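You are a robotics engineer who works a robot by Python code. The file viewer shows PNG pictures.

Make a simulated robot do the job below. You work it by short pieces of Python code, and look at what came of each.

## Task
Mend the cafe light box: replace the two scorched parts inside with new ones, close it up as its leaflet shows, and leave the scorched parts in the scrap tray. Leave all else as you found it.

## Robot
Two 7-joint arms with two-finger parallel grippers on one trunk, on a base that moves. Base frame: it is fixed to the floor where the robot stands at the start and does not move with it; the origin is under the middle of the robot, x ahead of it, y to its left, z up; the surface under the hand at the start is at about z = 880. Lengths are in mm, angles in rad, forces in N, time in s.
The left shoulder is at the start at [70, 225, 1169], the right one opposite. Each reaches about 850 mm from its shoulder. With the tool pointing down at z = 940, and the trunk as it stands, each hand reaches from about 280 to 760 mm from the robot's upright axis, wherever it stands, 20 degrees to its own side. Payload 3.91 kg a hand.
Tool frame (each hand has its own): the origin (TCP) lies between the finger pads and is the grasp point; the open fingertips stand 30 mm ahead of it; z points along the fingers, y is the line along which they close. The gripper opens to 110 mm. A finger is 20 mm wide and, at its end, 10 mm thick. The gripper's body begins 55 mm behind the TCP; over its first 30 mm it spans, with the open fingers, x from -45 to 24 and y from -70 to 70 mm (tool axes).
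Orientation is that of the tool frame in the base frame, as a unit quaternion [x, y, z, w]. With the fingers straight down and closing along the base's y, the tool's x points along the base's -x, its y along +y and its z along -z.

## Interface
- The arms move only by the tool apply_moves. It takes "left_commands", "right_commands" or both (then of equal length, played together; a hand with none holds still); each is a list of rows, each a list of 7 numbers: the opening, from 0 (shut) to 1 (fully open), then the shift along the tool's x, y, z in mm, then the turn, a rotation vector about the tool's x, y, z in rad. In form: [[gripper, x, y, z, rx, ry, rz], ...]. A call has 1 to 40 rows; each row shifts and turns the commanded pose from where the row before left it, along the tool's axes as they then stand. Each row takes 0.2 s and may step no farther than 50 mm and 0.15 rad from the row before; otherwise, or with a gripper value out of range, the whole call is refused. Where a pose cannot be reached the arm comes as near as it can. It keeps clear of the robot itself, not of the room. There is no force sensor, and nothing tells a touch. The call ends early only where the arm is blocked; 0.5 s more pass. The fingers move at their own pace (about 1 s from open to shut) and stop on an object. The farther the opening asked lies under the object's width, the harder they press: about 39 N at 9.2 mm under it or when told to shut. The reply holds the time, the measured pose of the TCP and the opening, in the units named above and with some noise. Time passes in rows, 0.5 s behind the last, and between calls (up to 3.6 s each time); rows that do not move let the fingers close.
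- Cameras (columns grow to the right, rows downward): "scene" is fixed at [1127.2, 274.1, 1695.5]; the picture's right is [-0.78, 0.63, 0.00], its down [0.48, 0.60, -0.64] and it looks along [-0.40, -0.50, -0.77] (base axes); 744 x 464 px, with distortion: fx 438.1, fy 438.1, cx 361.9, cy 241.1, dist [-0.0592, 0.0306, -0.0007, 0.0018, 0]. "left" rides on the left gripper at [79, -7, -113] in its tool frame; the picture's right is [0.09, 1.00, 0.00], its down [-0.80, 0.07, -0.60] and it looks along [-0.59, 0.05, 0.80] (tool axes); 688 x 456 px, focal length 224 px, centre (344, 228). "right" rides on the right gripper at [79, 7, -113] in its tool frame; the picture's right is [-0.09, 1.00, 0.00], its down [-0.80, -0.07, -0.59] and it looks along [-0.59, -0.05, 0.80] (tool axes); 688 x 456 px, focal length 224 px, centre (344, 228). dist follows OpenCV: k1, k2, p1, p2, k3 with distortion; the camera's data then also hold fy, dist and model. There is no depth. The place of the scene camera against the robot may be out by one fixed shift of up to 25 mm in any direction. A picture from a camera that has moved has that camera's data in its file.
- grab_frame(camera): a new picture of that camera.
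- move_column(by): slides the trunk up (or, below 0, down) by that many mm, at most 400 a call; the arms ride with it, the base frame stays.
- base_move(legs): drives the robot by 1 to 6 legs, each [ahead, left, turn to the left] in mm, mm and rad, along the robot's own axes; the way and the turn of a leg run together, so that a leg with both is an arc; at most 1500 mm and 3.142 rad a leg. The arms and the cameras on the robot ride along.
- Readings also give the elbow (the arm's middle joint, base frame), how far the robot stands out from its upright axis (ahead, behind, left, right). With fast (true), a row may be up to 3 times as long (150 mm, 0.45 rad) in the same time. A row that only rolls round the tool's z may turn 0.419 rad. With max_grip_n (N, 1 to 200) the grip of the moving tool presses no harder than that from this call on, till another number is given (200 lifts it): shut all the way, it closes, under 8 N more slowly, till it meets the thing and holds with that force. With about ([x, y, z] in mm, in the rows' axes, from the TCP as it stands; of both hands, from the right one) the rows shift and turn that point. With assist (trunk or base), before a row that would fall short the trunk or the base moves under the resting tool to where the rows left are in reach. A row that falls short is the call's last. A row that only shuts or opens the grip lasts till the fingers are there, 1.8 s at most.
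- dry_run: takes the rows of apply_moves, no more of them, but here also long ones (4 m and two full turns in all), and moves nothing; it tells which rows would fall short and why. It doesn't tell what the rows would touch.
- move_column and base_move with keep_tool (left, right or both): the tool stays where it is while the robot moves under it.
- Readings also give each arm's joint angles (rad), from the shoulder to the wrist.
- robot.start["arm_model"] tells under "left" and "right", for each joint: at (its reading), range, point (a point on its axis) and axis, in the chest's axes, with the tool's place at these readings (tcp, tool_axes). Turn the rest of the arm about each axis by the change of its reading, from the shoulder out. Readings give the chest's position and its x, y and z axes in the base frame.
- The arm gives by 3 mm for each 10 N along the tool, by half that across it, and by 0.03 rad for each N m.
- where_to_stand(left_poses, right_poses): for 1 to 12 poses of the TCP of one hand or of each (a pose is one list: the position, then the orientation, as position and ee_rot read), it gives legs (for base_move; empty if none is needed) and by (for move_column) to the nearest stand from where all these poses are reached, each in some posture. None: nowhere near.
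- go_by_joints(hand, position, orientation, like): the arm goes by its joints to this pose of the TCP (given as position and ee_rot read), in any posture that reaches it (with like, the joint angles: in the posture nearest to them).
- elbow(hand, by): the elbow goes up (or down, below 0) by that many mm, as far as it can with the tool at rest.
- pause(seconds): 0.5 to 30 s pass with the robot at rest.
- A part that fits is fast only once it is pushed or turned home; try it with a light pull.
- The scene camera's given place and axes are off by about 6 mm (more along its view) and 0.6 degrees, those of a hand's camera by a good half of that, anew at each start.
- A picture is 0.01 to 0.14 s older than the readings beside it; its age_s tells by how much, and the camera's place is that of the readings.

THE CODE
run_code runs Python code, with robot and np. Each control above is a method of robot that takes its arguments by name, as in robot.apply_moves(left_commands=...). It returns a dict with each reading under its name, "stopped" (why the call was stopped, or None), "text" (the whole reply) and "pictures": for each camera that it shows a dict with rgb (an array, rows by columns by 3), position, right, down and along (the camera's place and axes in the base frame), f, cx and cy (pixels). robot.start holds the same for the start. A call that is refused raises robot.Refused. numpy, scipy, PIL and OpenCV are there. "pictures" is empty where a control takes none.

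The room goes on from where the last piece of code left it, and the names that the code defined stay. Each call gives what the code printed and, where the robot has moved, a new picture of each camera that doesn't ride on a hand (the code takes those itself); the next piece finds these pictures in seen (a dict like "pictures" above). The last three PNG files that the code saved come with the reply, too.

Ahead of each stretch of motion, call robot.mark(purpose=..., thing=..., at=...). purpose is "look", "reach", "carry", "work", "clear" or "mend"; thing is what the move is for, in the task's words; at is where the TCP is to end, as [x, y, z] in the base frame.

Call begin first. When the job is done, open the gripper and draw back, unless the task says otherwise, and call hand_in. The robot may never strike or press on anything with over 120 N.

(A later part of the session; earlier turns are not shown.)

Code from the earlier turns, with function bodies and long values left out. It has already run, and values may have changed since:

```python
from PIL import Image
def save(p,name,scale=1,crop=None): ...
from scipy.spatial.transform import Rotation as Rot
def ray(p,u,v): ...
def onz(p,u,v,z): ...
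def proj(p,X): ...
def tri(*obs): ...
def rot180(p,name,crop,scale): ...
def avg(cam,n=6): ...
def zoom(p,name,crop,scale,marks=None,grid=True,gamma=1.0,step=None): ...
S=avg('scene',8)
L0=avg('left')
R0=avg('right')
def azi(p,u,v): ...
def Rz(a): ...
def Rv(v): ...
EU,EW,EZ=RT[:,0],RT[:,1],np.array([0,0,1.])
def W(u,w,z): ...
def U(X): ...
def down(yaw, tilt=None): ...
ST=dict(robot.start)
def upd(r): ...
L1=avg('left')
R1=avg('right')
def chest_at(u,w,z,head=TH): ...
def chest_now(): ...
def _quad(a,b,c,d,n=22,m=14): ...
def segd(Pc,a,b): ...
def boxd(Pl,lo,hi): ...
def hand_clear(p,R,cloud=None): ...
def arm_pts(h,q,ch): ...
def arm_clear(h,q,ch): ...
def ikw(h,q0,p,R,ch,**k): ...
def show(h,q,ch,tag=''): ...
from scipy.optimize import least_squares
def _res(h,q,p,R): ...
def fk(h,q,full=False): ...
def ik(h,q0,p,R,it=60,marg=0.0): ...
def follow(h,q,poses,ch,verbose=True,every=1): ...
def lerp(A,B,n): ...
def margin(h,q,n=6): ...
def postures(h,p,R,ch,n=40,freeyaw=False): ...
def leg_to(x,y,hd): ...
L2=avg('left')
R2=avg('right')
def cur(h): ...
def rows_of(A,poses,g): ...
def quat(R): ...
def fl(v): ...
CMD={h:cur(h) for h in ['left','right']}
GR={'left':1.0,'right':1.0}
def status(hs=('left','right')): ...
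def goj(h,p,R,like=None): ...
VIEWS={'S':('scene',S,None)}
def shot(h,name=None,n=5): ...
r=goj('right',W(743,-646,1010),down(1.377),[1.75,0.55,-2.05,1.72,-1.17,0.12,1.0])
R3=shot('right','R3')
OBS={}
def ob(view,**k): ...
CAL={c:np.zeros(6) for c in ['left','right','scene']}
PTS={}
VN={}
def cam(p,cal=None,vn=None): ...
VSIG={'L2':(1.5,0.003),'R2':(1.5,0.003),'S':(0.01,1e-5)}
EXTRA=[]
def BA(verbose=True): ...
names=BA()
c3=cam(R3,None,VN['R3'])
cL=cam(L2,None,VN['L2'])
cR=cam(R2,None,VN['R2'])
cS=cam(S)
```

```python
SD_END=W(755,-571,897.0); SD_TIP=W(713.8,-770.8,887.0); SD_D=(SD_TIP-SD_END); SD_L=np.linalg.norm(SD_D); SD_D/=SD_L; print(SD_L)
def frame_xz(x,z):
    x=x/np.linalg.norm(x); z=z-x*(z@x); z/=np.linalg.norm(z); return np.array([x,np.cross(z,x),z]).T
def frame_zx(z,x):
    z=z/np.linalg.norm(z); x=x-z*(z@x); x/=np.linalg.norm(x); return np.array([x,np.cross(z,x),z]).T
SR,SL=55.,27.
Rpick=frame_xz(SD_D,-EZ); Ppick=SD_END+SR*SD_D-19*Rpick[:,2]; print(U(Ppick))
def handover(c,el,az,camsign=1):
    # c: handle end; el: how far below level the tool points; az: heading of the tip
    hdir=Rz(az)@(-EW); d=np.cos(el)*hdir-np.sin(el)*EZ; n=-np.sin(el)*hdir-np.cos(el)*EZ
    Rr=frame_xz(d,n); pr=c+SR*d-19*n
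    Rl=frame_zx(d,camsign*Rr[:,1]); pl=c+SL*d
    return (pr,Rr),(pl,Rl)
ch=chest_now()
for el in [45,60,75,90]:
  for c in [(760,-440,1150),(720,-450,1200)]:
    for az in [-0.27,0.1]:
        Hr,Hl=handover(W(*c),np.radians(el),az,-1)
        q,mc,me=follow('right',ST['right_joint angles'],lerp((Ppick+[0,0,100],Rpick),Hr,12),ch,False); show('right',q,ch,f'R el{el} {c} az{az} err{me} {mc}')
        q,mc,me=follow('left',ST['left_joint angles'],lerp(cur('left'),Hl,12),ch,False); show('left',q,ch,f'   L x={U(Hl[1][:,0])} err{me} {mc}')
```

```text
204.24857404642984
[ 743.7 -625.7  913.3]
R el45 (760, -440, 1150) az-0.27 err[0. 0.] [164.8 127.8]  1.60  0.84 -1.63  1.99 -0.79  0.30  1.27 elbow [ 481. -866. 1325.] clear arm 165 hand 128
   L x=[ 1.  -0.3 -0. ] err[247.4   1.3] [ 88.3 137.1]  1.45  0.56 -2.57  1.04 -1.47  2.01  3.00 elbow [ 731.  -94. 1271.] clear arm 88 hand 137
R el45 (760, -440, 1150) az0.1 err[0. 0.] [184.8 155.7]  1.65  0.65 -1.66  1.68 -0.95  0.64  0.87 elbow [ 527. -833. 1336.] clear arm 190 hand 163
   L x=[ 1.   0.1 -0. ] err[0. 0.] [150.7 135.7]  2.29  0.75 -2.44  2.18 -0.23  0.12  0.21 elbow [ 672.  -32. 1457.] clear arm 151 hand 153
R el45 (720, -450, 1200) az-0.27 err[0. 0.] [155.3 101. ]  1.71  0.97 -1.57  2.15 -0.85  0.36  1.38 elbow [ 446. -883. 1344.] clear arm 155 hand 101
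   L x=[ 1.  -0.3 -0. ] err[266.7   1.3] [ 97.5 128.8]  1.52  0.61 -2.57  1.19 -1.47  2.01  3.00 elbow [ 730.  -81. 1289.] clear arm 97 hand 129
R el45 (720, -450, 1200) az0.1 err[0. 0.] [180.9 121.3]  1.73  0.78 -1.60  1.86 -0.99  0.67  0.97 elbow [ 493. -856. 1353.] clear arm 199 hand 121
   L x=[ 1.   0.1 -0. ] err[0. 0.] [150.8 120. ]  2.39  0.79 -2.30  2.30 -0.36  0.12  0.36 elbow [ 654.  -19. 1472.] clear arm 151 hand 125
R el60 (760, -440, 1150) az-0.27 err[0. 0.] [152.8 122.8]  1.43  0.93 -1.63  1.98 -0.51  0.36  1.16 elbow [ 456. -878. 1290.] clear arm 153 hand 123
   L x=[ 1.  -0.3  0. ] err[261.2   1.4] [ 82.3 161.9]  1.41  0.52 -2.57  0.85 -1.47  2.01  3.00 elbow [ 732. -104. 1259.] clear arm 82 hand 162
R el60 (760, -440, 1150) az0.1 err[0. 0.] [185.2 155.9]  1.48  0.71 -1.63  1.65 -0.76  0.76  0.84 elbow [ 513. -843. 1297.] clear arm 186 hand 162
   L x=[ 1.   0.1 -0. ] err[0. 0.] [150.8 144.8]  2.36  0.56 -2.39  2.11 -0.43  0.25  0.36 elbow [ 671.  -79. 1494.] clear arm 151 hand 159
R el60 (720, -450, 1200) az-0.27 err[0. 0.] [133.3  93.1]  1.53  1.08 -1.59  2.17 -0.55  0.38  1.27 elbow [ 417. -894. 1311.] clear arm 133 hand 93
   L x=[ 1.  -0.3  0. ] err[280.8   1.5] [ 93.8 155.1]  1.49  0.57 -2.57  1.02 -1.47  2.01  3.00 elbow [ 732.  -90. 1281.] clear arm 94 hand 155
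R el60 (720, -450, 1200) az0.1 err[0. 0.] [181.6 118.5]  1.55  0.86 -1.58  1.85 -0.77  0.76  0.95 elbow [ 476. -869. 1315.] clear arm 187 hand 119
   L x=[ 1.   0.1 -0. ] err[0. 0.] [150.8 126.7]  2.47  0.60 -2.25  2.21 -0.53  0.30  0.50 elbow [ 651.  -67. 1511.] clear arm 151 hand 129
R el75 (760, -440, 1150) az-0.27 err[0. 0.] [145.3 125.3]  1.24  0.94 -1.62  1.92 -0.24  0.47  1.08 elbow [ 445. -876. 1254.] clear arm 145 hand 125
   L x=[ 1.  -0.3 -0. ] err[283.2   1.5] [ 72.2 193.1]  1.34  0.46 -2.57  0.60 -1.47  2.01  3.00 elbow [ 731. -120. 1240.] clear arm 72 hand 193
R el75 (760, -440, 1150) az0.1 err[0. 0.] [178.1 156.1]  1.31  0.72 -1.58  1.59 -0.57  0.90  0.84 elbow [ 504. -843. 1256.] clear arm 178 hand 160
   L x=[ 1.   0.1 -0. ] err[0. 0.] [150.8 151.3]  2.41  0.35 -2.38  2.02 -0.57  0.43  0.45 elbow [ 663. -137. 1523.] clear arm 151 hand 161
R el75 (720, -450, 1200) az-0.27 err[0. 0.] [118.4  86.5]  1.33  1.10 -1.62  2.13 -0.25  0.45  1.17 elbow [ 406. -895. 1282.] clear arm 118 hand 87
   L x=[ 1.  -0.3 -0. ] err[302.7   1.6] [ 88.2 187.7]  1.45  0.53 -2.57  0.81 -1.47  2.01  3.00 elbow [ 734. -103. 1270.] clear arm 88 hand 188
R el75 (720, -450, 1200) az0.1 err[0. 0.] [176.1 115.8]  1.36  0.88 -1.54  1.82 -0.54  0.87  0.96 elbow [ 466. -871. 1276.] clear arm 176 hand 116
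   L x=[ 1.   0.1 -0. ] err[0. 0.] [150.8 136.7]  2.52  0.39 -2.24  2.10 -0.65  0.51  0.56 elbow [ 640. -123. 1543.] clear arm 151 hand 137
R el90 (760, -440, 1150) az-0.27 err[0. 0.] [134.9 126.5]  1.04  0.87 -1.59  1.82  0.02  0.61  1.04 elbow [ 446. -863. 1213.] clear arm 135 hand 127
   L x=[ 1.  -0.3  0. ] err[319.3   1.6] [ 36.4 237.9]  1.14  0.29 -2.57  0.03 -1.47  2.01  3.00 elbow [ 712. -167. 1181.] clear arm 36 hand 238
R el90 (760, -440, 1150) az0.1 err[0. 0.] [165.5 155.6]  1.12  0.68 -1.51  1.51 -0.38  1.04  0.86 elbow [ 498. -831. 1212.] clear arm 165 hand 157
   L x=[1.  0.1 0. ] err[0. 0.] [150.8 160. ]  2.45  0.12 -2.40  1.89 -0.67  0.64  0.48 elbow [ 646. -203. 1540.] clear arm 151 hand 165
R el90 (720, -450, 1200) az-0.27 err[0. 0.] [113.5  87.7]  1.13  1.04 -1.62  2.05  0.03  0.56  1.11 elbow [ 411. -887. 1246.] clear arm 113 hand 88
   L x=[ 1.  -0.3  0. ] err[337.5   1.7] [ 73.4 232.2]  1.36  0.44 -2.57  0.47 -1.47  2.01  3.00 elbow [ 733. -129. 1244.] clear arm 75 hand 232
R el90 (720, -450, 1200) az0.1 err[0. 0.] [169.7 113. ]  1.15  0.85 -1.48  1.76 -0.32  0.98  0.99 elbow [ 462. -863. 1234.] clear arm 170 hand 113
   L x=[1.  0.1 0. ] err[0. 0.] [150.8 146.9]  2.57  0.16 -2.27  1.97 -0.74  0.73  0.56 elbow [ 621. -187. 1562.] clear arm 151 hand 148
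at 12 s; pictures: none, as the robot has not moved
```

```python
def rel_st(R0,R1,twist=None):
    # swing and twist (about the tool's z) from R0 to R1; twist: the wanted roll, roughly
    z0,z1=R0[:,2],R1[:,2]; ax=np.cross(z0,z1); s=np.linalg.norm(ax)
    sw=ax/s*np.arctan2(s,z0@z1) if s>1e-9 else np.zeros(3)
    M=(Rv(sw)@R0).T@R1; tw=np.arctan2(M[1,0],M[0,0])
    if twist is not None: tw+=2*np.pi*np.round((twist-tw)/(2*np.pi))
    return sw,tw
def wp(p,R,g=None,v=200,w=0.68,twist=None,t=0,about=None): return dict(p=np.array(p,float),R=R,g=g,v=v,w=w,twist=twist,t=t,about=about)
DT=0.02
def dense(A,g,wps):
    ps=[A[0]];Rs=[A[1]];gs=[g]
    for k in wps:
        p0,R0=ps[-1],Rs[-1]; sw,tw=rel_st(R0,k['R'],k['twist']); ab=np.zeros(3) if k['about'] is None else np.array(k['about'],float)
        a0,a1=p0+R0@ab,k['p']+k['R']@ab
        f=lambda t:(lambda R:(a0+(a1-a0)*t-R@ab,R))(Rv(sw*t)@R0@Rz(tw*t))
        ln=sum(np.linalg.norm(f(t+0.1)[0]-f(t)[0]) for t in np.arange(10)/10)
        T=max(ln/k['v'],np.hypot(np.linalg.norm(sw),tw)/k['w'],k['t'],DT); n=int(np.ceil(T/DT))
        if k['g'] is not None: g=k['g']
        for t in np.arange(1,n+1)/n:
            p,R=f(t); ps.append(p);Rs.append(R);gs.append(g)
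    return np.array(ps),np.array(Rs),np.array(gs)
def smooth(D,win=0.4,n=None):
    ps,Rs,gs=D; qs=Rot.from_matrix(Rs).as_quat()
    for i in range(1,len(qs)):
        if qs[i]@qs[i-1]<0: qs[i]*=-1
    m=max(1,int(win/DT)); X=np.hstack([ps,qs]); X=np.vstack([[X[0]]*(m-1),X,[X[-1]]*(m-1)])
    X=np.stack([np.convolve(X[:,j],np.ones(m)/m,'valid') for j in range(7)],1); gs=np.r_[[gs[0]]*(m//2),gs,[gs[-1]]*m][:len(X)]
    N=n or max(1,int(np.ceil((len(X)-1)*DT/0.2-1e-6))); tt=np.arange(1,N+1)/N*(len(X)-1)
    Y=np.stack([np.interp(tt,np.arange(len(X)),X[:,j]) for j in range(7)],1)
    return [(y[:3],Rot.from_quat(y[3:]).as_matrix()) for y in Y],[gs[int(round(t))] for t in tt]
def plan(left=None,right=None,win=0.4):
    D={h:dense(CMD[h],GR[h],w) for h,w in (('left',left),('right',right)) if w}
    n=max(len(smooth(d,win)[0]) for d in D.values())
    return {h:smooth(d,win,n) for h,d in D.items()}
def check(pl,dry=True):
    ch=chest_now()
    for h,(poses,gs) in pl.items():
        q,mc,me=follow(h,ST[h+'_joint angles'],poses,ch,False); show(h,q,ch,f'{h} n={len(poses)} err {me} minclear {mc}')
    if dry:
        n=len(next(iter(pl.values()))[0]); st=int(np.ceil(n/40)); ii=sorted(set(list(range(n-1,-1,-st))))
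        kw={h+'_commands':rows_of(CMD[h],[poses[i] for i in ii],[gs[i] for i in ii]) for h,(poses,gs) in pl.items()}
        print(robot.dry_run(**kw)['text'])
def run(pl,hold=0,quiet=False,**kw):
    pl={h:(list(p)+[p[-1]]*hold,list(g)+[g[-1]]*hold) for h,(p,g) in pl.items()}
    n=len(next(iter(pl.values()))[0]); k=int(np.ceil(n/40)); cuts=np.linspace(0,n,k+1).round().astype(int)
    for a,b in zip(cuts[:-1],cuts[1:]):
        r=upd(robot.apply_moves(**{h+'_commands':rows_of(CMD[h],poses[a:b],gs[a:b]) for h,(poses,gs) in pl.items()},**kw))
        for h,(poses,gs) in pl.items(): CMD[h]=poses[b-1]; GR[h]=gs[b-1]
        if r.get('stopped'):
            print(r['text'])
            for h in pl: CMD[h]=cur(h)
            status(tuple(pl)); raise RuntimeError('stopped')
    if not quiet: status(tuple(pl))
    return r
def grip(left=None,right=None,quiet=False,**kw):
    d={h:g for h,g in (('left',left),('right',right)) if g is not None}
    r=upd(robot.apply_moves(**{h+'_commands':[[float(g),0,0,0,0,0,0]] for h,g in d.items()},**kw)); GR.update(d)
    if not quiet: status(tuple(d))
    return r
pl=plan(right=[wp(Ppick+[0,0,35],Rpick,g=0.55,v=150),wp(Ppick,Rpick,v=80)]); check(pl)
r=run(pl); print(r['text'][-400:])
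r=grip(right=0)
R4=shot('right','R4'); zoom(R4,'a.png',(200,0,490,290),4)
```

```text
right n=7 err [0. 0.] minclear [168.7 152.4]  1.56  0.53 -2.03  1.60 -1.06  0.00  1.00 elbow [ 551. -809. 1307.] clear arm 169 hand 152
every row is in reach
right at [ 745.4 -624.   912.3] off [ 1.7  1.7 -1. ] rot off mrad [-0.7  0.7  2.4] gap 60.5 q 1.57 0.52 -2.04 1.60 -1.06 0.01 1.01 clear [169. 153.]
-2.044, 1.597, -1.056, 0.01, 1.012]
right_elbow: [683.8, -694.3, 1311.5]
right joints allow a turn about the tool's z of: [2.094, -4.189]
trunk travel left (down, up): [-814.0, 126.0]
robot x, y, heading: [373.6, -308.7, -0.086]
stands out: [547.0, 265.0, 335.0, 437.0]
chest position: [379.8, -310.7, 1319.0]
chest axes: [[0.9966, -0.0826, -0.0045], [0.0826, 0.9966, 0.0005], [0.0045, -0.0009, 1.0]]
right at [ 745.7 -624.5  912.7] off [ 1.9  1.2 -0.6] rot off mrad [-0.8  0.6  3.8] gap 32.3 q 1.57 0.52 -2.04 1.59 -1.06 0.02 1.01 clear [170. 154.]
at 15 s; pictures: scene, a.png
```

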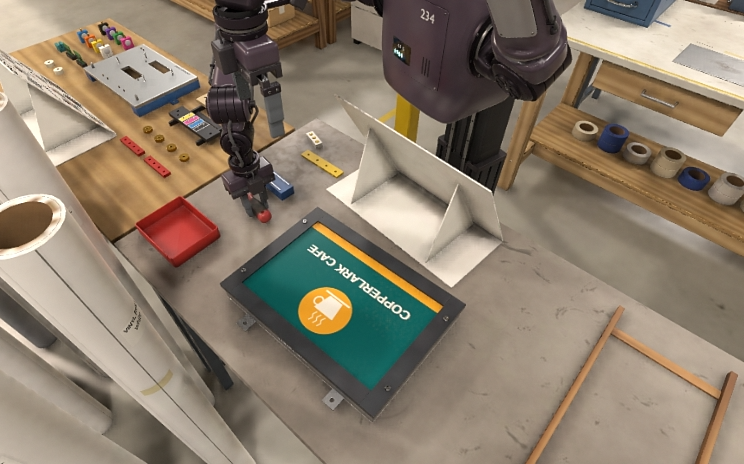

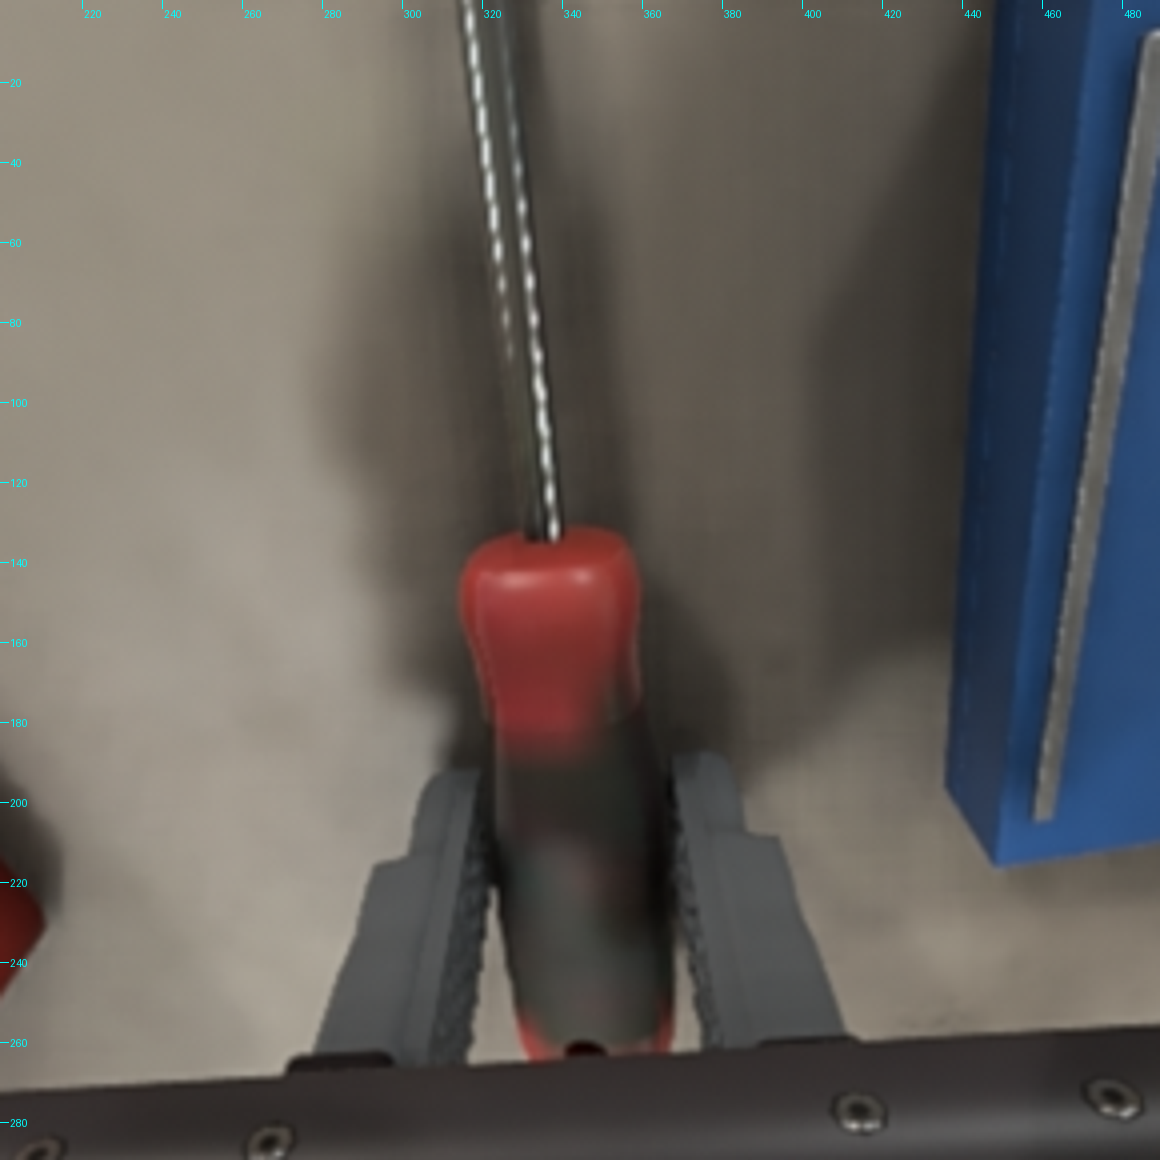

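```python
def sync(*hs):
    for h in hs or ('left','right'): CMD[h]=cur(h)
PICKED=cur('right'); print('axis in right tool',PICKED[1].T@(SD_END-PICKED[0]),PICKED[1].T@(SD_TIP-PICKED[0]))
sync()
Hr,Hl=handover(W(760,-440,1150),np.radians(60),0.1,-1)
pre=(Hl[0]-75*Hl[1][:,2],Hl[1])
pl=plan(right=[wp(CMD['right'][0]+[0,0,70],CMD['right'][1],v=120),wp(*Hr,v=150,w=0.5)],left=[wp(*pre,g=0.52,twist=2.8)]); check(pl)
# would the last approach be allowed?
print(robot.dry_run(right_commands=rows_of(CMD['right'],pl['right'][0]+[Hr]*3,0),left_commands=rows_of(CMD['left'],pl['left'][0]+lerp(pre,Hl,3),0.52))['text'])
robot.mark(purpose='carry',thing='screwdriver',at=fl(Hr[0]))
r=run(pl)
L5=shot('left','L5'); R5=shot('right','R5'); zoom(L5,'a.png',(200,0,490,290),4); save(R5,'b.png',2)
```

```text
axis in right tool [-53.5   1.4  18.3] [150.8   2.2  18.5]
left n=23 err [0. 0.] minclear [150.9 161.6]  2.54  0.75 -2.35  2.18 -0.58  0.41  0.33 elbow [ 632.  -24. 1500.] clear arm 151 hand 163
right n=23 err [0. 0.] minclear [169.7 153.5]  1.49  0.71 -1.64  1.65 -0.75  0.76  0.84 elbow [ 513. -844. 1298.] clear arm 186 hand 162
every row is in reach
every row is in reach
left at [ 756.4 -416.9 1191.1] off [-1.3 -0.7 -0.5] rot off mrad [ 0.8 -1.6  1. ] gap 57.1 q 2.43 0.81 -2.20 2.17 -0.72 0.39 0.29 clear [149. 164.]
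right at [ 763.5 -483.8 1111.5] off [-0.9 -0.1 -0.4] rot off mrad [ 4.   1.3 -7. ] gap 32.3 q 1.47 0.72 -1.61 1.66 -0.77 0.75 0.84 clear [185. 162.]
at 21 s; pictures: scene, a.png, b.png
```

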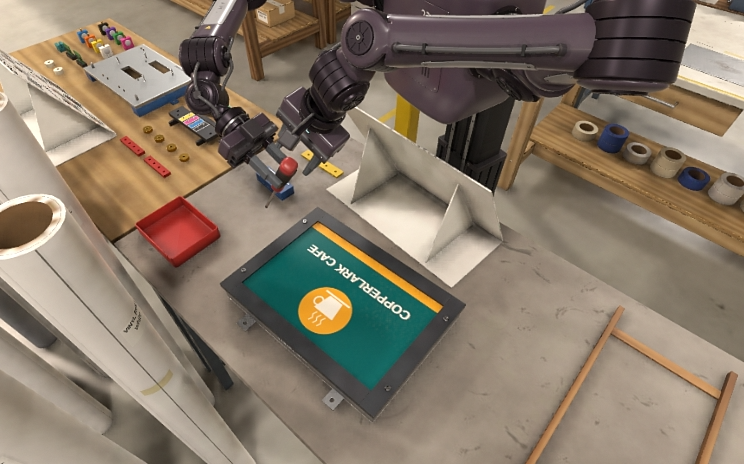

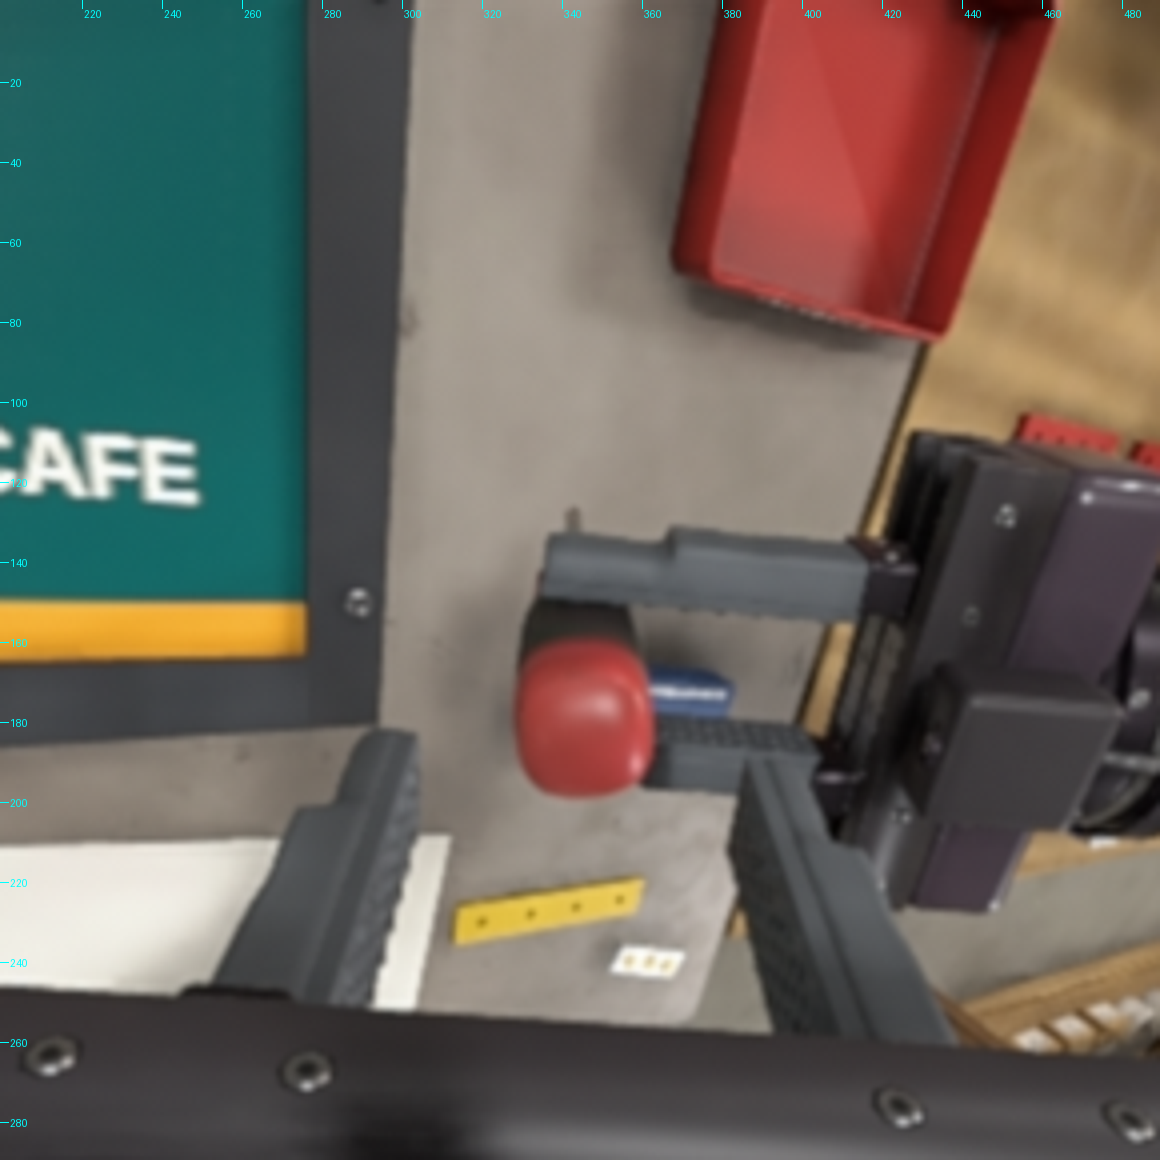

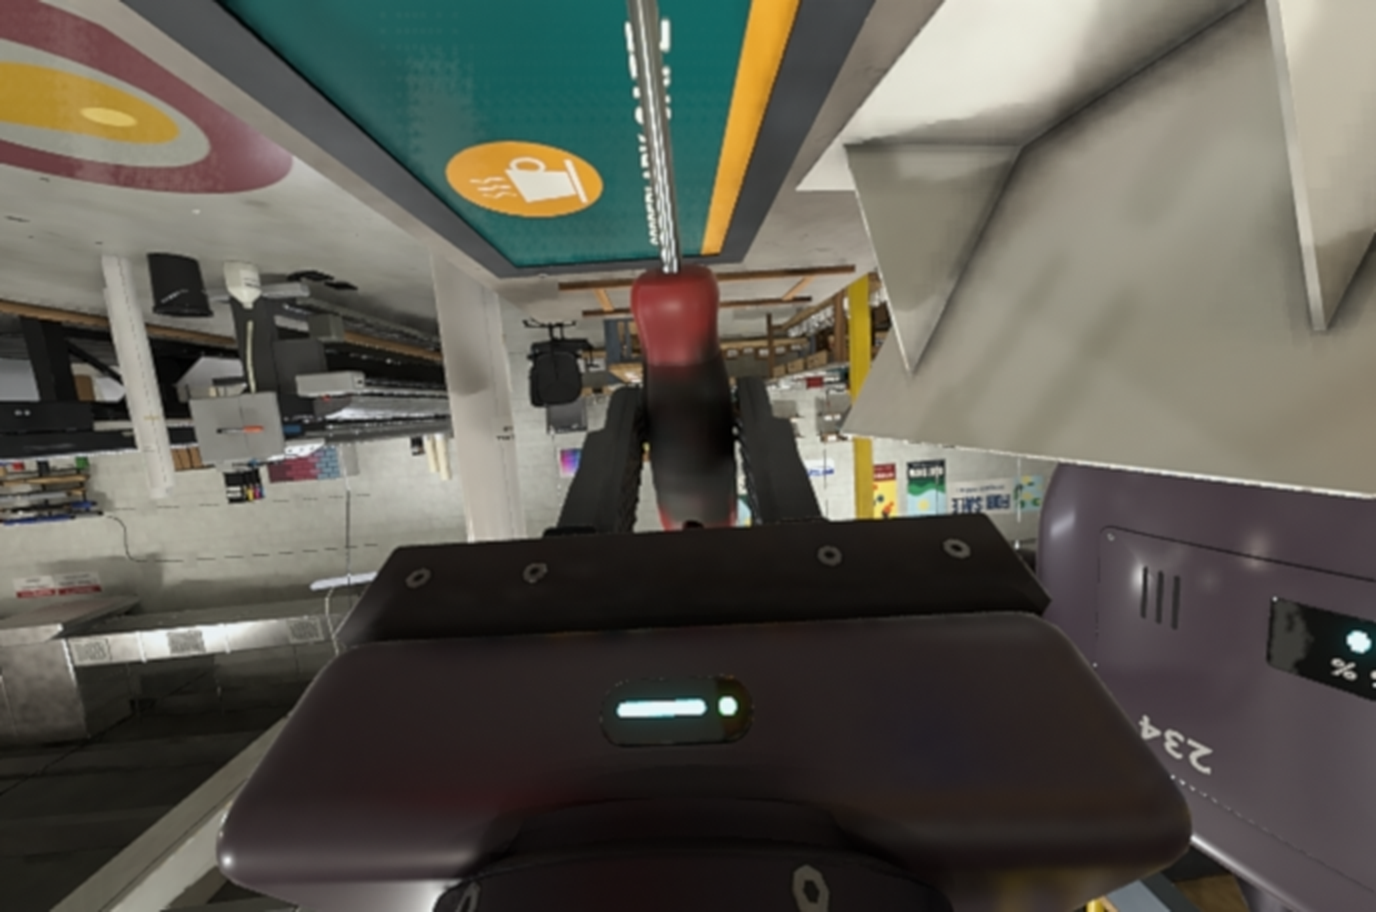

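```python
S5=shot('scene','S5')
pr,Rr=cur('right'); T=lambda v:pr+Rr@np.array(v,float)
pts=[T([-53.5,0,18.5]),T([-40,0,18.5]),T([50,0,18.5]),T([135,0,18.5]),T([150.8,0,18.5])]
a=zoom(L5,None,(310,110,390,210),8,proj(cam(L5),pts)); b=zoom(S5,None,(250,140,320,220),10,proj(cam(S5),pts))
o=Image.new('RGB',(1340,800)); o.paste(a,(0,0)); o.paste(b,(640,0)); o.save('a.png')
zoom(R4,'b.png',(290,0,390,270),4,proj(cam(R4),[R4['tcp'][0]+R4['tcp'][1]@np.array([x,0,18.5]) for x in (50,70,90,110,125)]+[R4['tcp'][0]+R4['tcp'][1]@np.array([10,y,30]) for y in (-16.2,16.2)]))
```

```text
at 21 s; pictures: a.png, b.png
```

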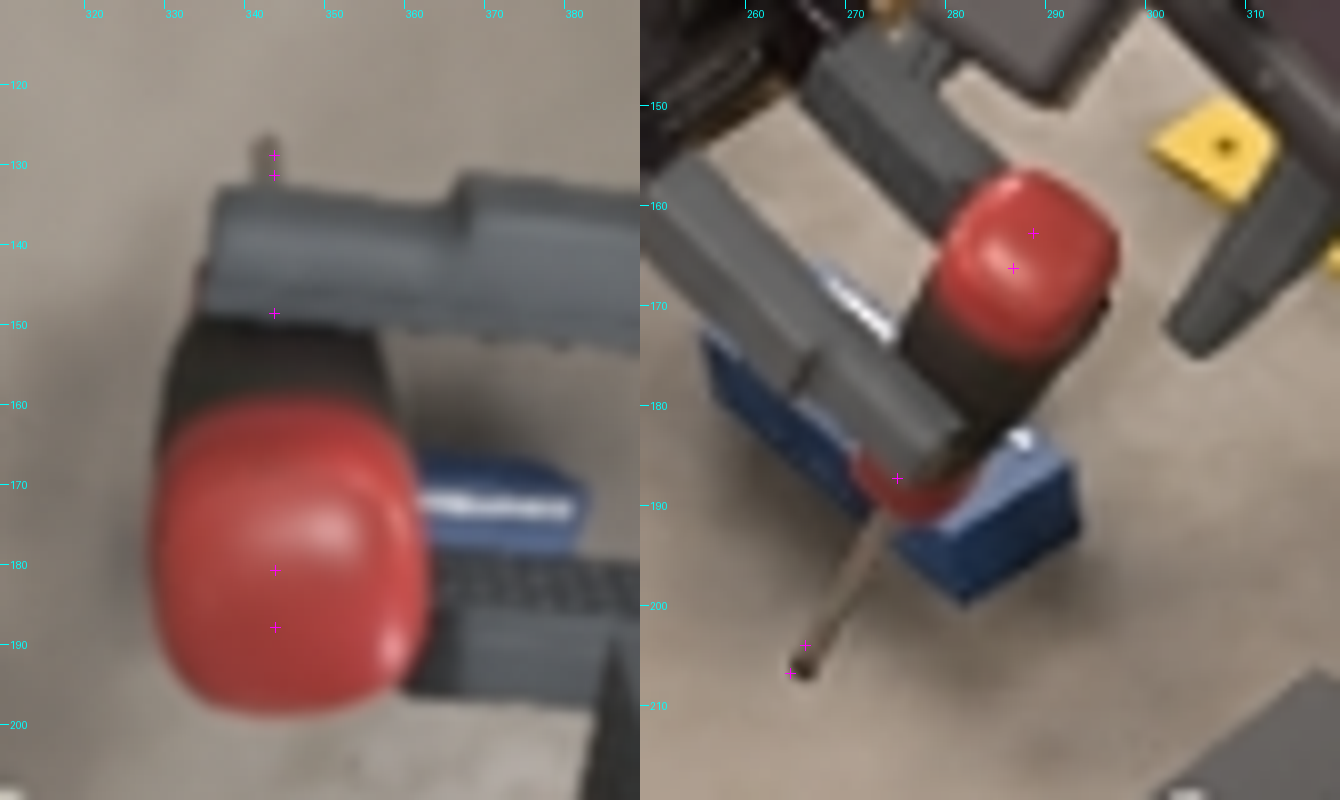

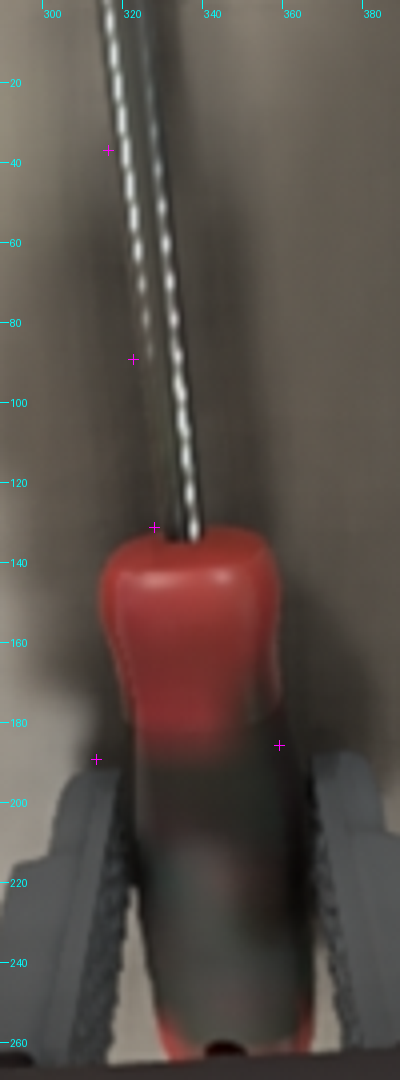

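```python
def mount(p):
    t,R=p['tcp']; return R.T@(p['position']-t),R.T@np.array([p['right'],p['down'],p['along']]).T
for nm in ['R3','R4','R5','L5']:
    a,B=mount(VIEWS[nm]); print(nm,a.round(2).tolist(),B.T.round(4).tolist())
r=robot.grab_frame(camera='left'); print(r.keys(), r['text'])
def blob(p,u,v,r=5,dark=True):
    g=p['rgb'].astype(float).mean(2); 
    return None
zl=[zoom(L5,None,(int(u)-10,int(v)-10,int(u)+10,int(v)+10),16,step=5) for u,v in [(212,263),(276,267),(424,276),(482,280)]]
zr=[zoom(R4,None,(int(u)-10,int(v)-10,int(u)+10,int(v)+10),16,step=5) for u,v in [(209,289),(267,286),(414,278),(478,274)]]
def sheet(ims,cols,name):
    w=max(i.width for i in ims); h=max(i.height for i in ims); o=Image.new('RGB',(w*cols,h*int(np.ceil(len(ims)/cols))))
    for i,im in enumerate(ims): o.paste(im,((i%cols)*w,(i//cols)*h))
    o.save(name)
sheet(zl+zr,4,'a.png')
zoom(L5,'b.png',(260,90,400,260),8)
```

```text
R3 [78.37, 7.89, -114.64] [[-0.0877, 0.9961, -0.0006], [-0.8016, -0.071, -0.5936], [-0.5913, -0.0516, 0.8048]]
R4 [78.64, 10.09, -113.71] [[-0.0884, 0.9961, -0.0006], [-0.7986, -0.0713, -0.5975], [-0.5953, -0.0524, 0.8018]]
R5 [77.25, 8.77, -114.72] [[-0.0882, 0.9961, -0.0006], [-0.8021, -0.0714, -0.593], [-0.5907, -0.0518, 0.8053]]
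L5 [79.14, -6.87, -112.31] [[0.0879, 0.9962, 0.0021], [-0.8011, 0.0719, -0.5941], [-0.592, 0.0505, 0.8044]]
dict_keys(['stopped', 'text', 'taken', 'pictures']) taken
at 21 s; pictures: a.png, b.png
```

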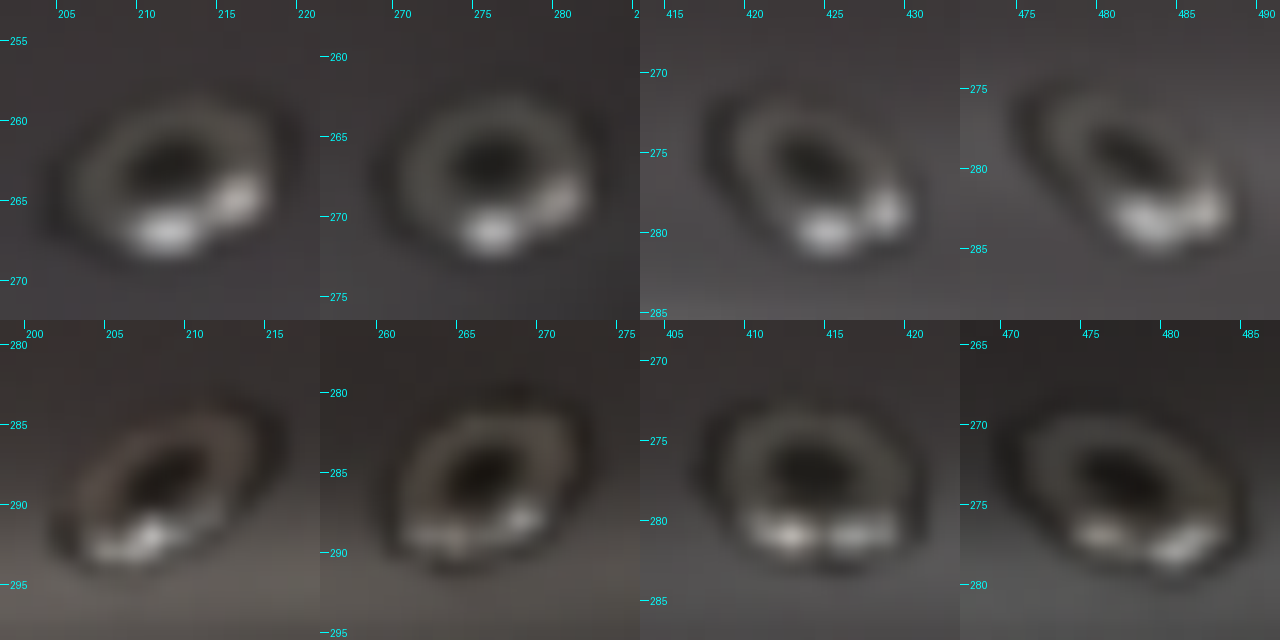

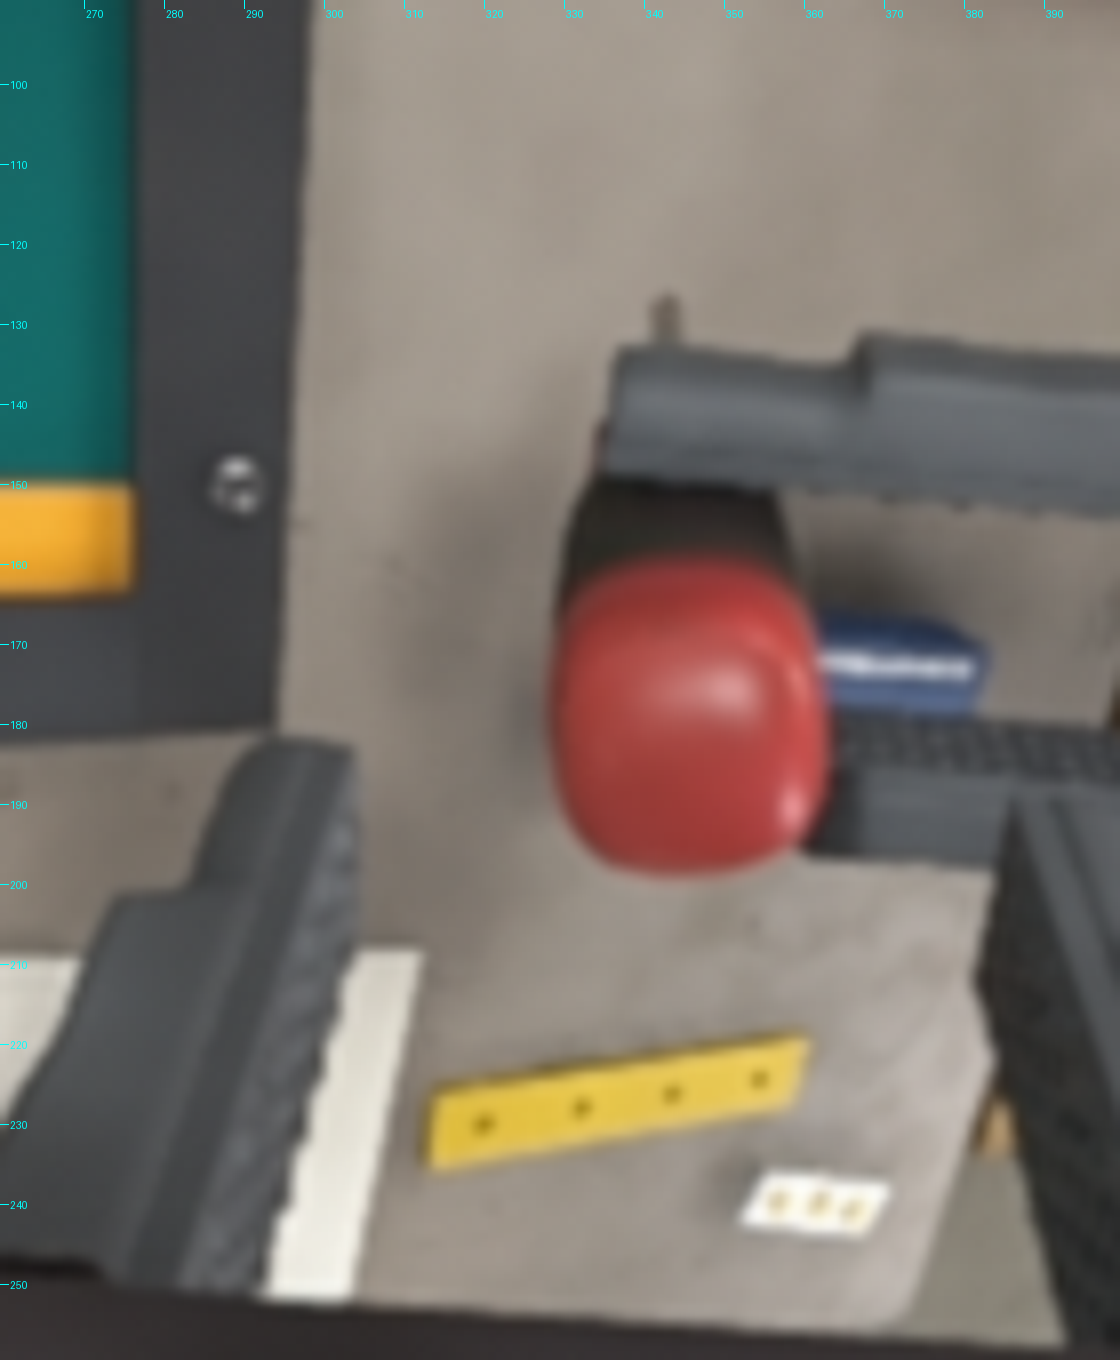

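```python
for h in ['left','right']:
    for i in range(5):
        p=robot.grab_frame(camera=h)['pictures'][h]; print(h,p['position'].tolist(),p['along'].tolist(),p['right'].tolist(),p['age_s'])
a=robot.grab_frame(camera='left')['pictures']['left']['rgb'].astype(float); b=robot.grab_frame(camera='left')['pictures']['left']['rgb'].astype(float); print(np.abs(a-b).mean())
for nm in ['L0','R0']:
    p=dict(VIEWS[nm]); h=p['cam']; p['tcp']=(np.array(robot.start[h+'_position']),Rot.from_quat(robot.start[h+'_ee_rot']).as_matrix()); a,B=mount(p); print(nm,a.round(2).tolist(),B.T.round(4).tolist())
```

```text
left [877.4, -193.4, 1285.1] [-0.4443, -0.5918, -0.6726] [0.323, -0.8061, 0.4959] 0.024
left [877.4, -193.4, 1285.1] [-0.4443, -0.5918, -0.6726] [0.323, -0.8061, 0.4959] 0.024
left [877.4, -193.4, 1285.1] [-0.4443, -0.5918, -0.6726] [0.323, -0.8061, 0.4959] 0.024
left [877.4, -193.4, 1285.1] [-0.4443, -0.5918, -0.6726] [0.323, -0.8061, 0.4959] 0.024
left [877.4, -193.4, 1285.1] [-0.4443, -0.5918, -0.6726] [0.323, -0.8061, 0.4959] 0.024
right [866.4, -474.7, 1101.4] [-0.2173, 0.9696, 0.113] [-0.9709, -0.2267, 0.0777] 0.047
right [866.4, -474.7, 1101.4] [-0.2173, 0.9696, 0.113] [-0.9709, -0.2267, 0.0777] 0.047
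right [866.4, -474.7, 1101.4] [-0.2173, 0.9696, 0.113] [-0.9709, -0.2267, 0.0777] 0.047
right [866.4, -474.7, 1101.4] [-0.2173, 0.9696, 0.113] [-0.9709, -0.2267, 0.0777] 0.047
right [866.4, -474.7, 1101.4] [-0.2173, 0.9696, 0.113] [-0.9709, -0.2267, 0.0777] 0.047
1.3438562491500068
L0 [79.53, -7.7, -112.64] [[0.0881, 0.9961, -0.0005], [-0.8012, 0.0706, -0.5943], [-0.5919, 0.0528, 0.8042]]
R0 [79.67, 6.43, -114.05] [[-0.0884, 0.9961, -0.0024], [-0.799, -0.0724, -0.5969], [-0.5948, -0.0508, 0.8023]]
at 21 s; pictures: none, as the robot has not moved
```

```python
def _nom(s):
    al=np.array([-0.593,-0.0525*s,0.8035]); al/=np.linalg.norm(al); r=np.array([-0.0883*s,0.9961,0]); r-=al*(r@al); r/=np.linalg.norm(r)
    return np.array([79.,7.*s,-113.]),np.array([r,np.cross(al,r),al]).T
NOM={'left':_nom(-1),'right':_nom(1)}
def tcp_of(p):
    a,B=NOM[p['cam']]; Bw=np.array([p['right'],p['down'],p['along']],float).T; R=Rot.from_matrix(Bw@B.T).as_matrix(); return np.array(p['position'])-R@a,R
def toolcam(h,cal=None):
    a,B=NOM[h]; return cam(dict(position=a,right=B[:,0],down=B[:,1],along=B[:,2],f=223.7,cx=344.,cy=228.,cam=h),cal)
def here(h):
    p=robot.grab_frame(camera=h)['pictures'][h]; p['cam']=h; return tcp_of(p)
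for nm,cmd in [('R3',(W(743,-646,1010),down(1.377))),('R4',(Ppick,Rpick)),('R5',Hr),('L5',pre)]:
    p,R=tcp_of(VIEWS[nm]); p2,R2_=VIEWS[nm]['tcp']
    print(nm,'cam-cmd',U(p-cmd[0]),1000*U(Rot.from_matrix(R@cmd[1].T).as_rotvec()),'read-cmd',U(p2-cmd[0]),1000*U(Rot.from_matrix(R2_@cmd[1].T).as_rotvec()))
SELF=[('left','f',-55,(265.8,179.5)),('left','f',55,(422,192.8)),('left','f',-28.6,(303.3,182.8)),('left','f',28.6,(385.5,189.5)),
      ('right','f',-55,(266.5,196.3)),('right','f',55,(423.9,183.1)),('right','f',-16.2,(319.3,191.3)),('right','f',16.2,(367.3,187.5)),
      ('left','o',-1,(212,262.9)),('left','i',-1,(276.2,266.9)),('left','i',1,(424.2,275.9)),('left','o',1,(482,279.5)),
      ('right','o',-1,(209,288.6)),('right','i',-1,(266.7,285.2)),('right','i',1,(414.1,277.1)),('right','o',1,(477.6,273.7))]
_G=[np.array([9,30,24,40,-63,24,21,-63.])]
def self_res(cal,G):
    r=[]
    for h,k,y,uv in SELF:
        X=[G[0],y,G[1]] if k=='f' else [G[2],y*G[3],G[4]] if k=='o' else [G[5],y*G[6],G[7]]
        r+=list((proj(toolcam(h,cal[h]),X)-uv)/(0.6 if k=='f' else 0.3))
    return np.r_[r,(G[0]-8.5)/1.5,(G[1]-30)/0.7,(G[2]-G[5])/0.2,(G[4]-G[7])/0.2,(G[2]-24)/3]
def BA(verbose=True):
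    names=sorted({n for v,n in OBS if sum(1 for (_,m) in OBS if m==n)>=2}); vs=sorted({v for v,n in OBS if n in names}); cs=['left','right','scene']
    X0=[PTS[n] if n in PTS else tri(*[(cam(VIEWS[v]),*uv) for (v,m),uv in OBS.items() if m==n])[0] for n in names]
    idx={n:i for i,n in enumerate(names)}
    by={v:([idx[n] for (vv,n) in OBS if vv==v and n in idx],np.array([uv for (vv,n),uv in OBS.items() if vv==v and n in idx])) for v in vs}
    sc=np.array([1,1,1,1e-3,1e-3,1e-3])
    def un(x): return {c:x[6*i:6*i+6]*sc for i,c in enumerate(cs)},{v:x[18+6*i:24+6*i]*sc for i,v in enumerate(vs)},x[18+6*len(vs):-8].reshape(-1,3)
    def res(x):
        cal,vn,X=un(x); r=[self_res(cal,x[-8:])]
        for v in vs:
            p=VIEWS[v]; ii,uv=by[v]; r.append(((proj(cam(p,cal[p['cam']],vn[v]),X[ii])-uv)/0.4).ravel())
        for v in vs:
            a,b=VSIG.get(v,(0.3,0.0008)); r.append(vn[v]/np.array([a]*3+[b]*3))
        for c in cs: r.append(cal[c]/np.array([15]*3+[0.008]*3 if c=='scene' else [3]*3+[0.006]*3))
        for f in EXTRA: r.append(np.atleast_1d(f({n:X[i] for n,i in idx.items()})))
        return np.concatenate(r)
    x0=np.r_[np.concatenate([CAL[c]/sc for c in cs]),np.zeros(6*len(vs)),np.ravel(X0),_G[0]]
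    s=least_squares(res,x0,loss='soft_l1',f_scale=2,max_nfev=25); cal,vn,X=un(s.x); _G[0]=s.x[-8:]
    CAL.update(cal); VN.update(vn); PTS.update({n:X[i] for n,i in idx.items()})
    cov=np.linalg.pinv(s.jac.T@s.jac); sd=np.sqrt(np.diag(cov))
    if verbose:
        for i,c in enumerate(cs): print(c,CAL[c]/sc,'sd',sd[6*i:6*i+6])
        print('self',_G[0],np.abs(self_res(cal,_G[0])).max().round(1))
        for v in vs:
            p=VIEWS[v]; ii,uv=by[v]; e=np.atleast_2d(proj(cam(p,None,vn[v]),X[ii])-uv); print(v,'rms %.2f'%np.sqrt((e**2).mean()),vn[v]/sc,[names[i] for i,ee in zip(ii,e) if np.abs(ee).max()>1.0])
    return names
ob('L5',snr=(289,150.1),y4=(320,230),y3=(332.2,227.9),y2=(343.4,226.2),y1=(354.4,224.4),stR=(312,208.2),cnr=(294.3,180.5),l3=(356.8,239.6),l2=(361.7,239.8),l1=(365.9,240.8))
ob('R4',dfr=(485.5,7),dfl=(460,204))
OBS.pop(('R4','dfr'))
def level(ns,s):
    def f(P):
        z=np.array([P[n][2] for n in ns]); return (z-z.mean())/s
    return f
EXTRA[:]=[level(['snr','sfr','snl','sfl'],0.3),level(['cnr','cfr','cnl','cfl'],0.7),level(['y1','y2','y3','y4'],0.3),level(['dnr','dnl','dfr','dfl'],0.3),level(['l1','l2','l3'],0.3),level(['stL','stR'],0.5)]
names=BA()
for n in names: print(n,U(PTS[n]))
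```

```text
R3 cam-cmd [-0.6  0.5  0.8] [3.7 0.1 0.4] read-cmd [ 0.4 -0.1 -0.7] [ 5.6 -1.1 -0.1]
R4 cam-cmd [-1.   2.5  0.4] [2.1 0.3 3.6] read-cmd [ 1.9  1.2 -0.6] [-0.8  0.6  3.8]
R5 cam-cmd [-2.7 -0.8  1.6] [ 1.1  1.3 -6.3] read-cmd [-0.9 -0.1 -0.4] [ 4.   1.3 -7. ]
L5 cam-cmd [-0.9 -1.  -1.2] [ 3.  -2.7  1.2] read-cmd [-1.3 -0.7 -0.5] [ 0.8 -1.6  1. ]
left [-0.5  0.8  0.4  0.5  3.5 -1.3] sd [0.3 0.9 0.7 1.8 1.5 1.2]
right [-1.  -2.6  0.  -2.7  3.9 -3.3] sd [0.2 0.9 0.7 2.3 1.2 1.2]
scene [  6.9  -2.2  26.8  -8.2   0.5 -11.6] sd [3.3 3.  2.4 2.7 3.2 2.3]
self [  9.3  29.8  25.   43.2 -64.1  25.   23.7 -64.1] 2.1
L0 rms 0.18 [-0.1  0.  -0.  -0.1 -0.2 -0. ] []
L2 rms 0.15 [-1.1  0.3 -2.8  1.8 -0.6  1.1] []
L5 rms 0.23 [-0.   0.1 -0.1 -0.5  0.3 -0.2] []
R0 rms 0.12 [ 0.1 -0.1  0.1  0.2  0.6  0.2] []
R2 rms 0.17 [ 1.1 -0.6  0.5  1.1 -0.3  2.2] []
R3 rms 0.12 [-0.1 -0.2  0.   0.3 -0.3 -0.3] []
R4 rms 0.06 [ 0.   0.1 -0.  -0.1  0.   0. ] []
S rms 0.20 [ 0. -0.  0. -0.  0. -0.] []
cfl [949.7 -70.6 933.4]
cfr [ 954.  -477.9  933.4]
cnl [663.9 -75.7 933.2]
cnr [ 668.6 -482.2  934.3]
dfl [ 672.1 -614.3  906.8]
dfr [ 664.5 -704.   906.9]
dnl [ 643.9 -611.9  906.9]
dnr [ 636.9 -701.5  907. ]
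hole [ 755.3 -586.8  910.3]
l1 [ 447.6 -734.5  892.6]
l2 [ 454.  -716.   892.5]
l3 [ 460.  -697.   892.6]
sfl [896.1 -85.8 938.1]
sfr [ 901.3 -467.6  938.1]
snl [716.8 -88.1 938. ]
snr [ 722.1 -469.8  938.2]
stL [ 613.8 -131.4  883.6]
stR [ 575.5 -550.1  883.1]
tip [ 716.  -771.2  885.3]
y1 [ 510.1 -680.8  885.2]
y2 [ 510.5 -645.8  885.2]
y3 [ 511.  -611.2  885.2]
y4 [ 511.6 -576.4  885.2]
at 21 s; pictures: none, as the robot has not moved
```

```python
for h,nm in [('left','L5'),('right','R5')]:
    p,R=here(h); p2,R2_=tcp_of(VIEWS[nm]); print(h,U(p),U(p2),U(cur(h)[0]),U(CMD[h][0]),1000*U(Rot.from_matrix(R@R2_.T).as_rotvec()))
L5b=shot('left','L5b',10); R5b=shot('right','R5b',10); S5=shot('scene','S5',10)
pr,Rr=here('right'); T=lambda v:pr+Rr@np.array(v,float)
pts=[T([-53.5,0,18.5]),T([-40,0,18.5]),T([50,0,18.5]),T([135,0,18.5]),T([150.8,0,18.5])]
a=zoom(L5b,None,(310,110,390,210),8,proj(cam(L5b),pts)); b=zoom(S5,None,(250,140,320,220),10,proj(cam(S5),pts))
c=zoom(R4,None,(290,0,390,200),4,proj(toolcam('right'),[[x,0,18.5] for x in (50,70,90,110,125)]))
o=Image.new('RGB',(1740,800)); o.paste(a,(0,0)); o.paste(b,(640,0)); o.paste(c,(1340,0)); o.save('a.png')
```

```text
left [ 756.7 -417.1 1190.3] [ 756.7 -417.1 1190.3] [ 756.4 -416.9 1191.1] [ 757.6 -416.1 1191.6] [0. 0. 0.]
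right [ 761.7 -484.6 1113.5] [ 761.7 -484.6 1113.5] [ 763.5 -483.8 1111.5] [ 764.4 -483.7 1111.9] [0. 0. 0.]
at 21 s; pictures: a.png
```

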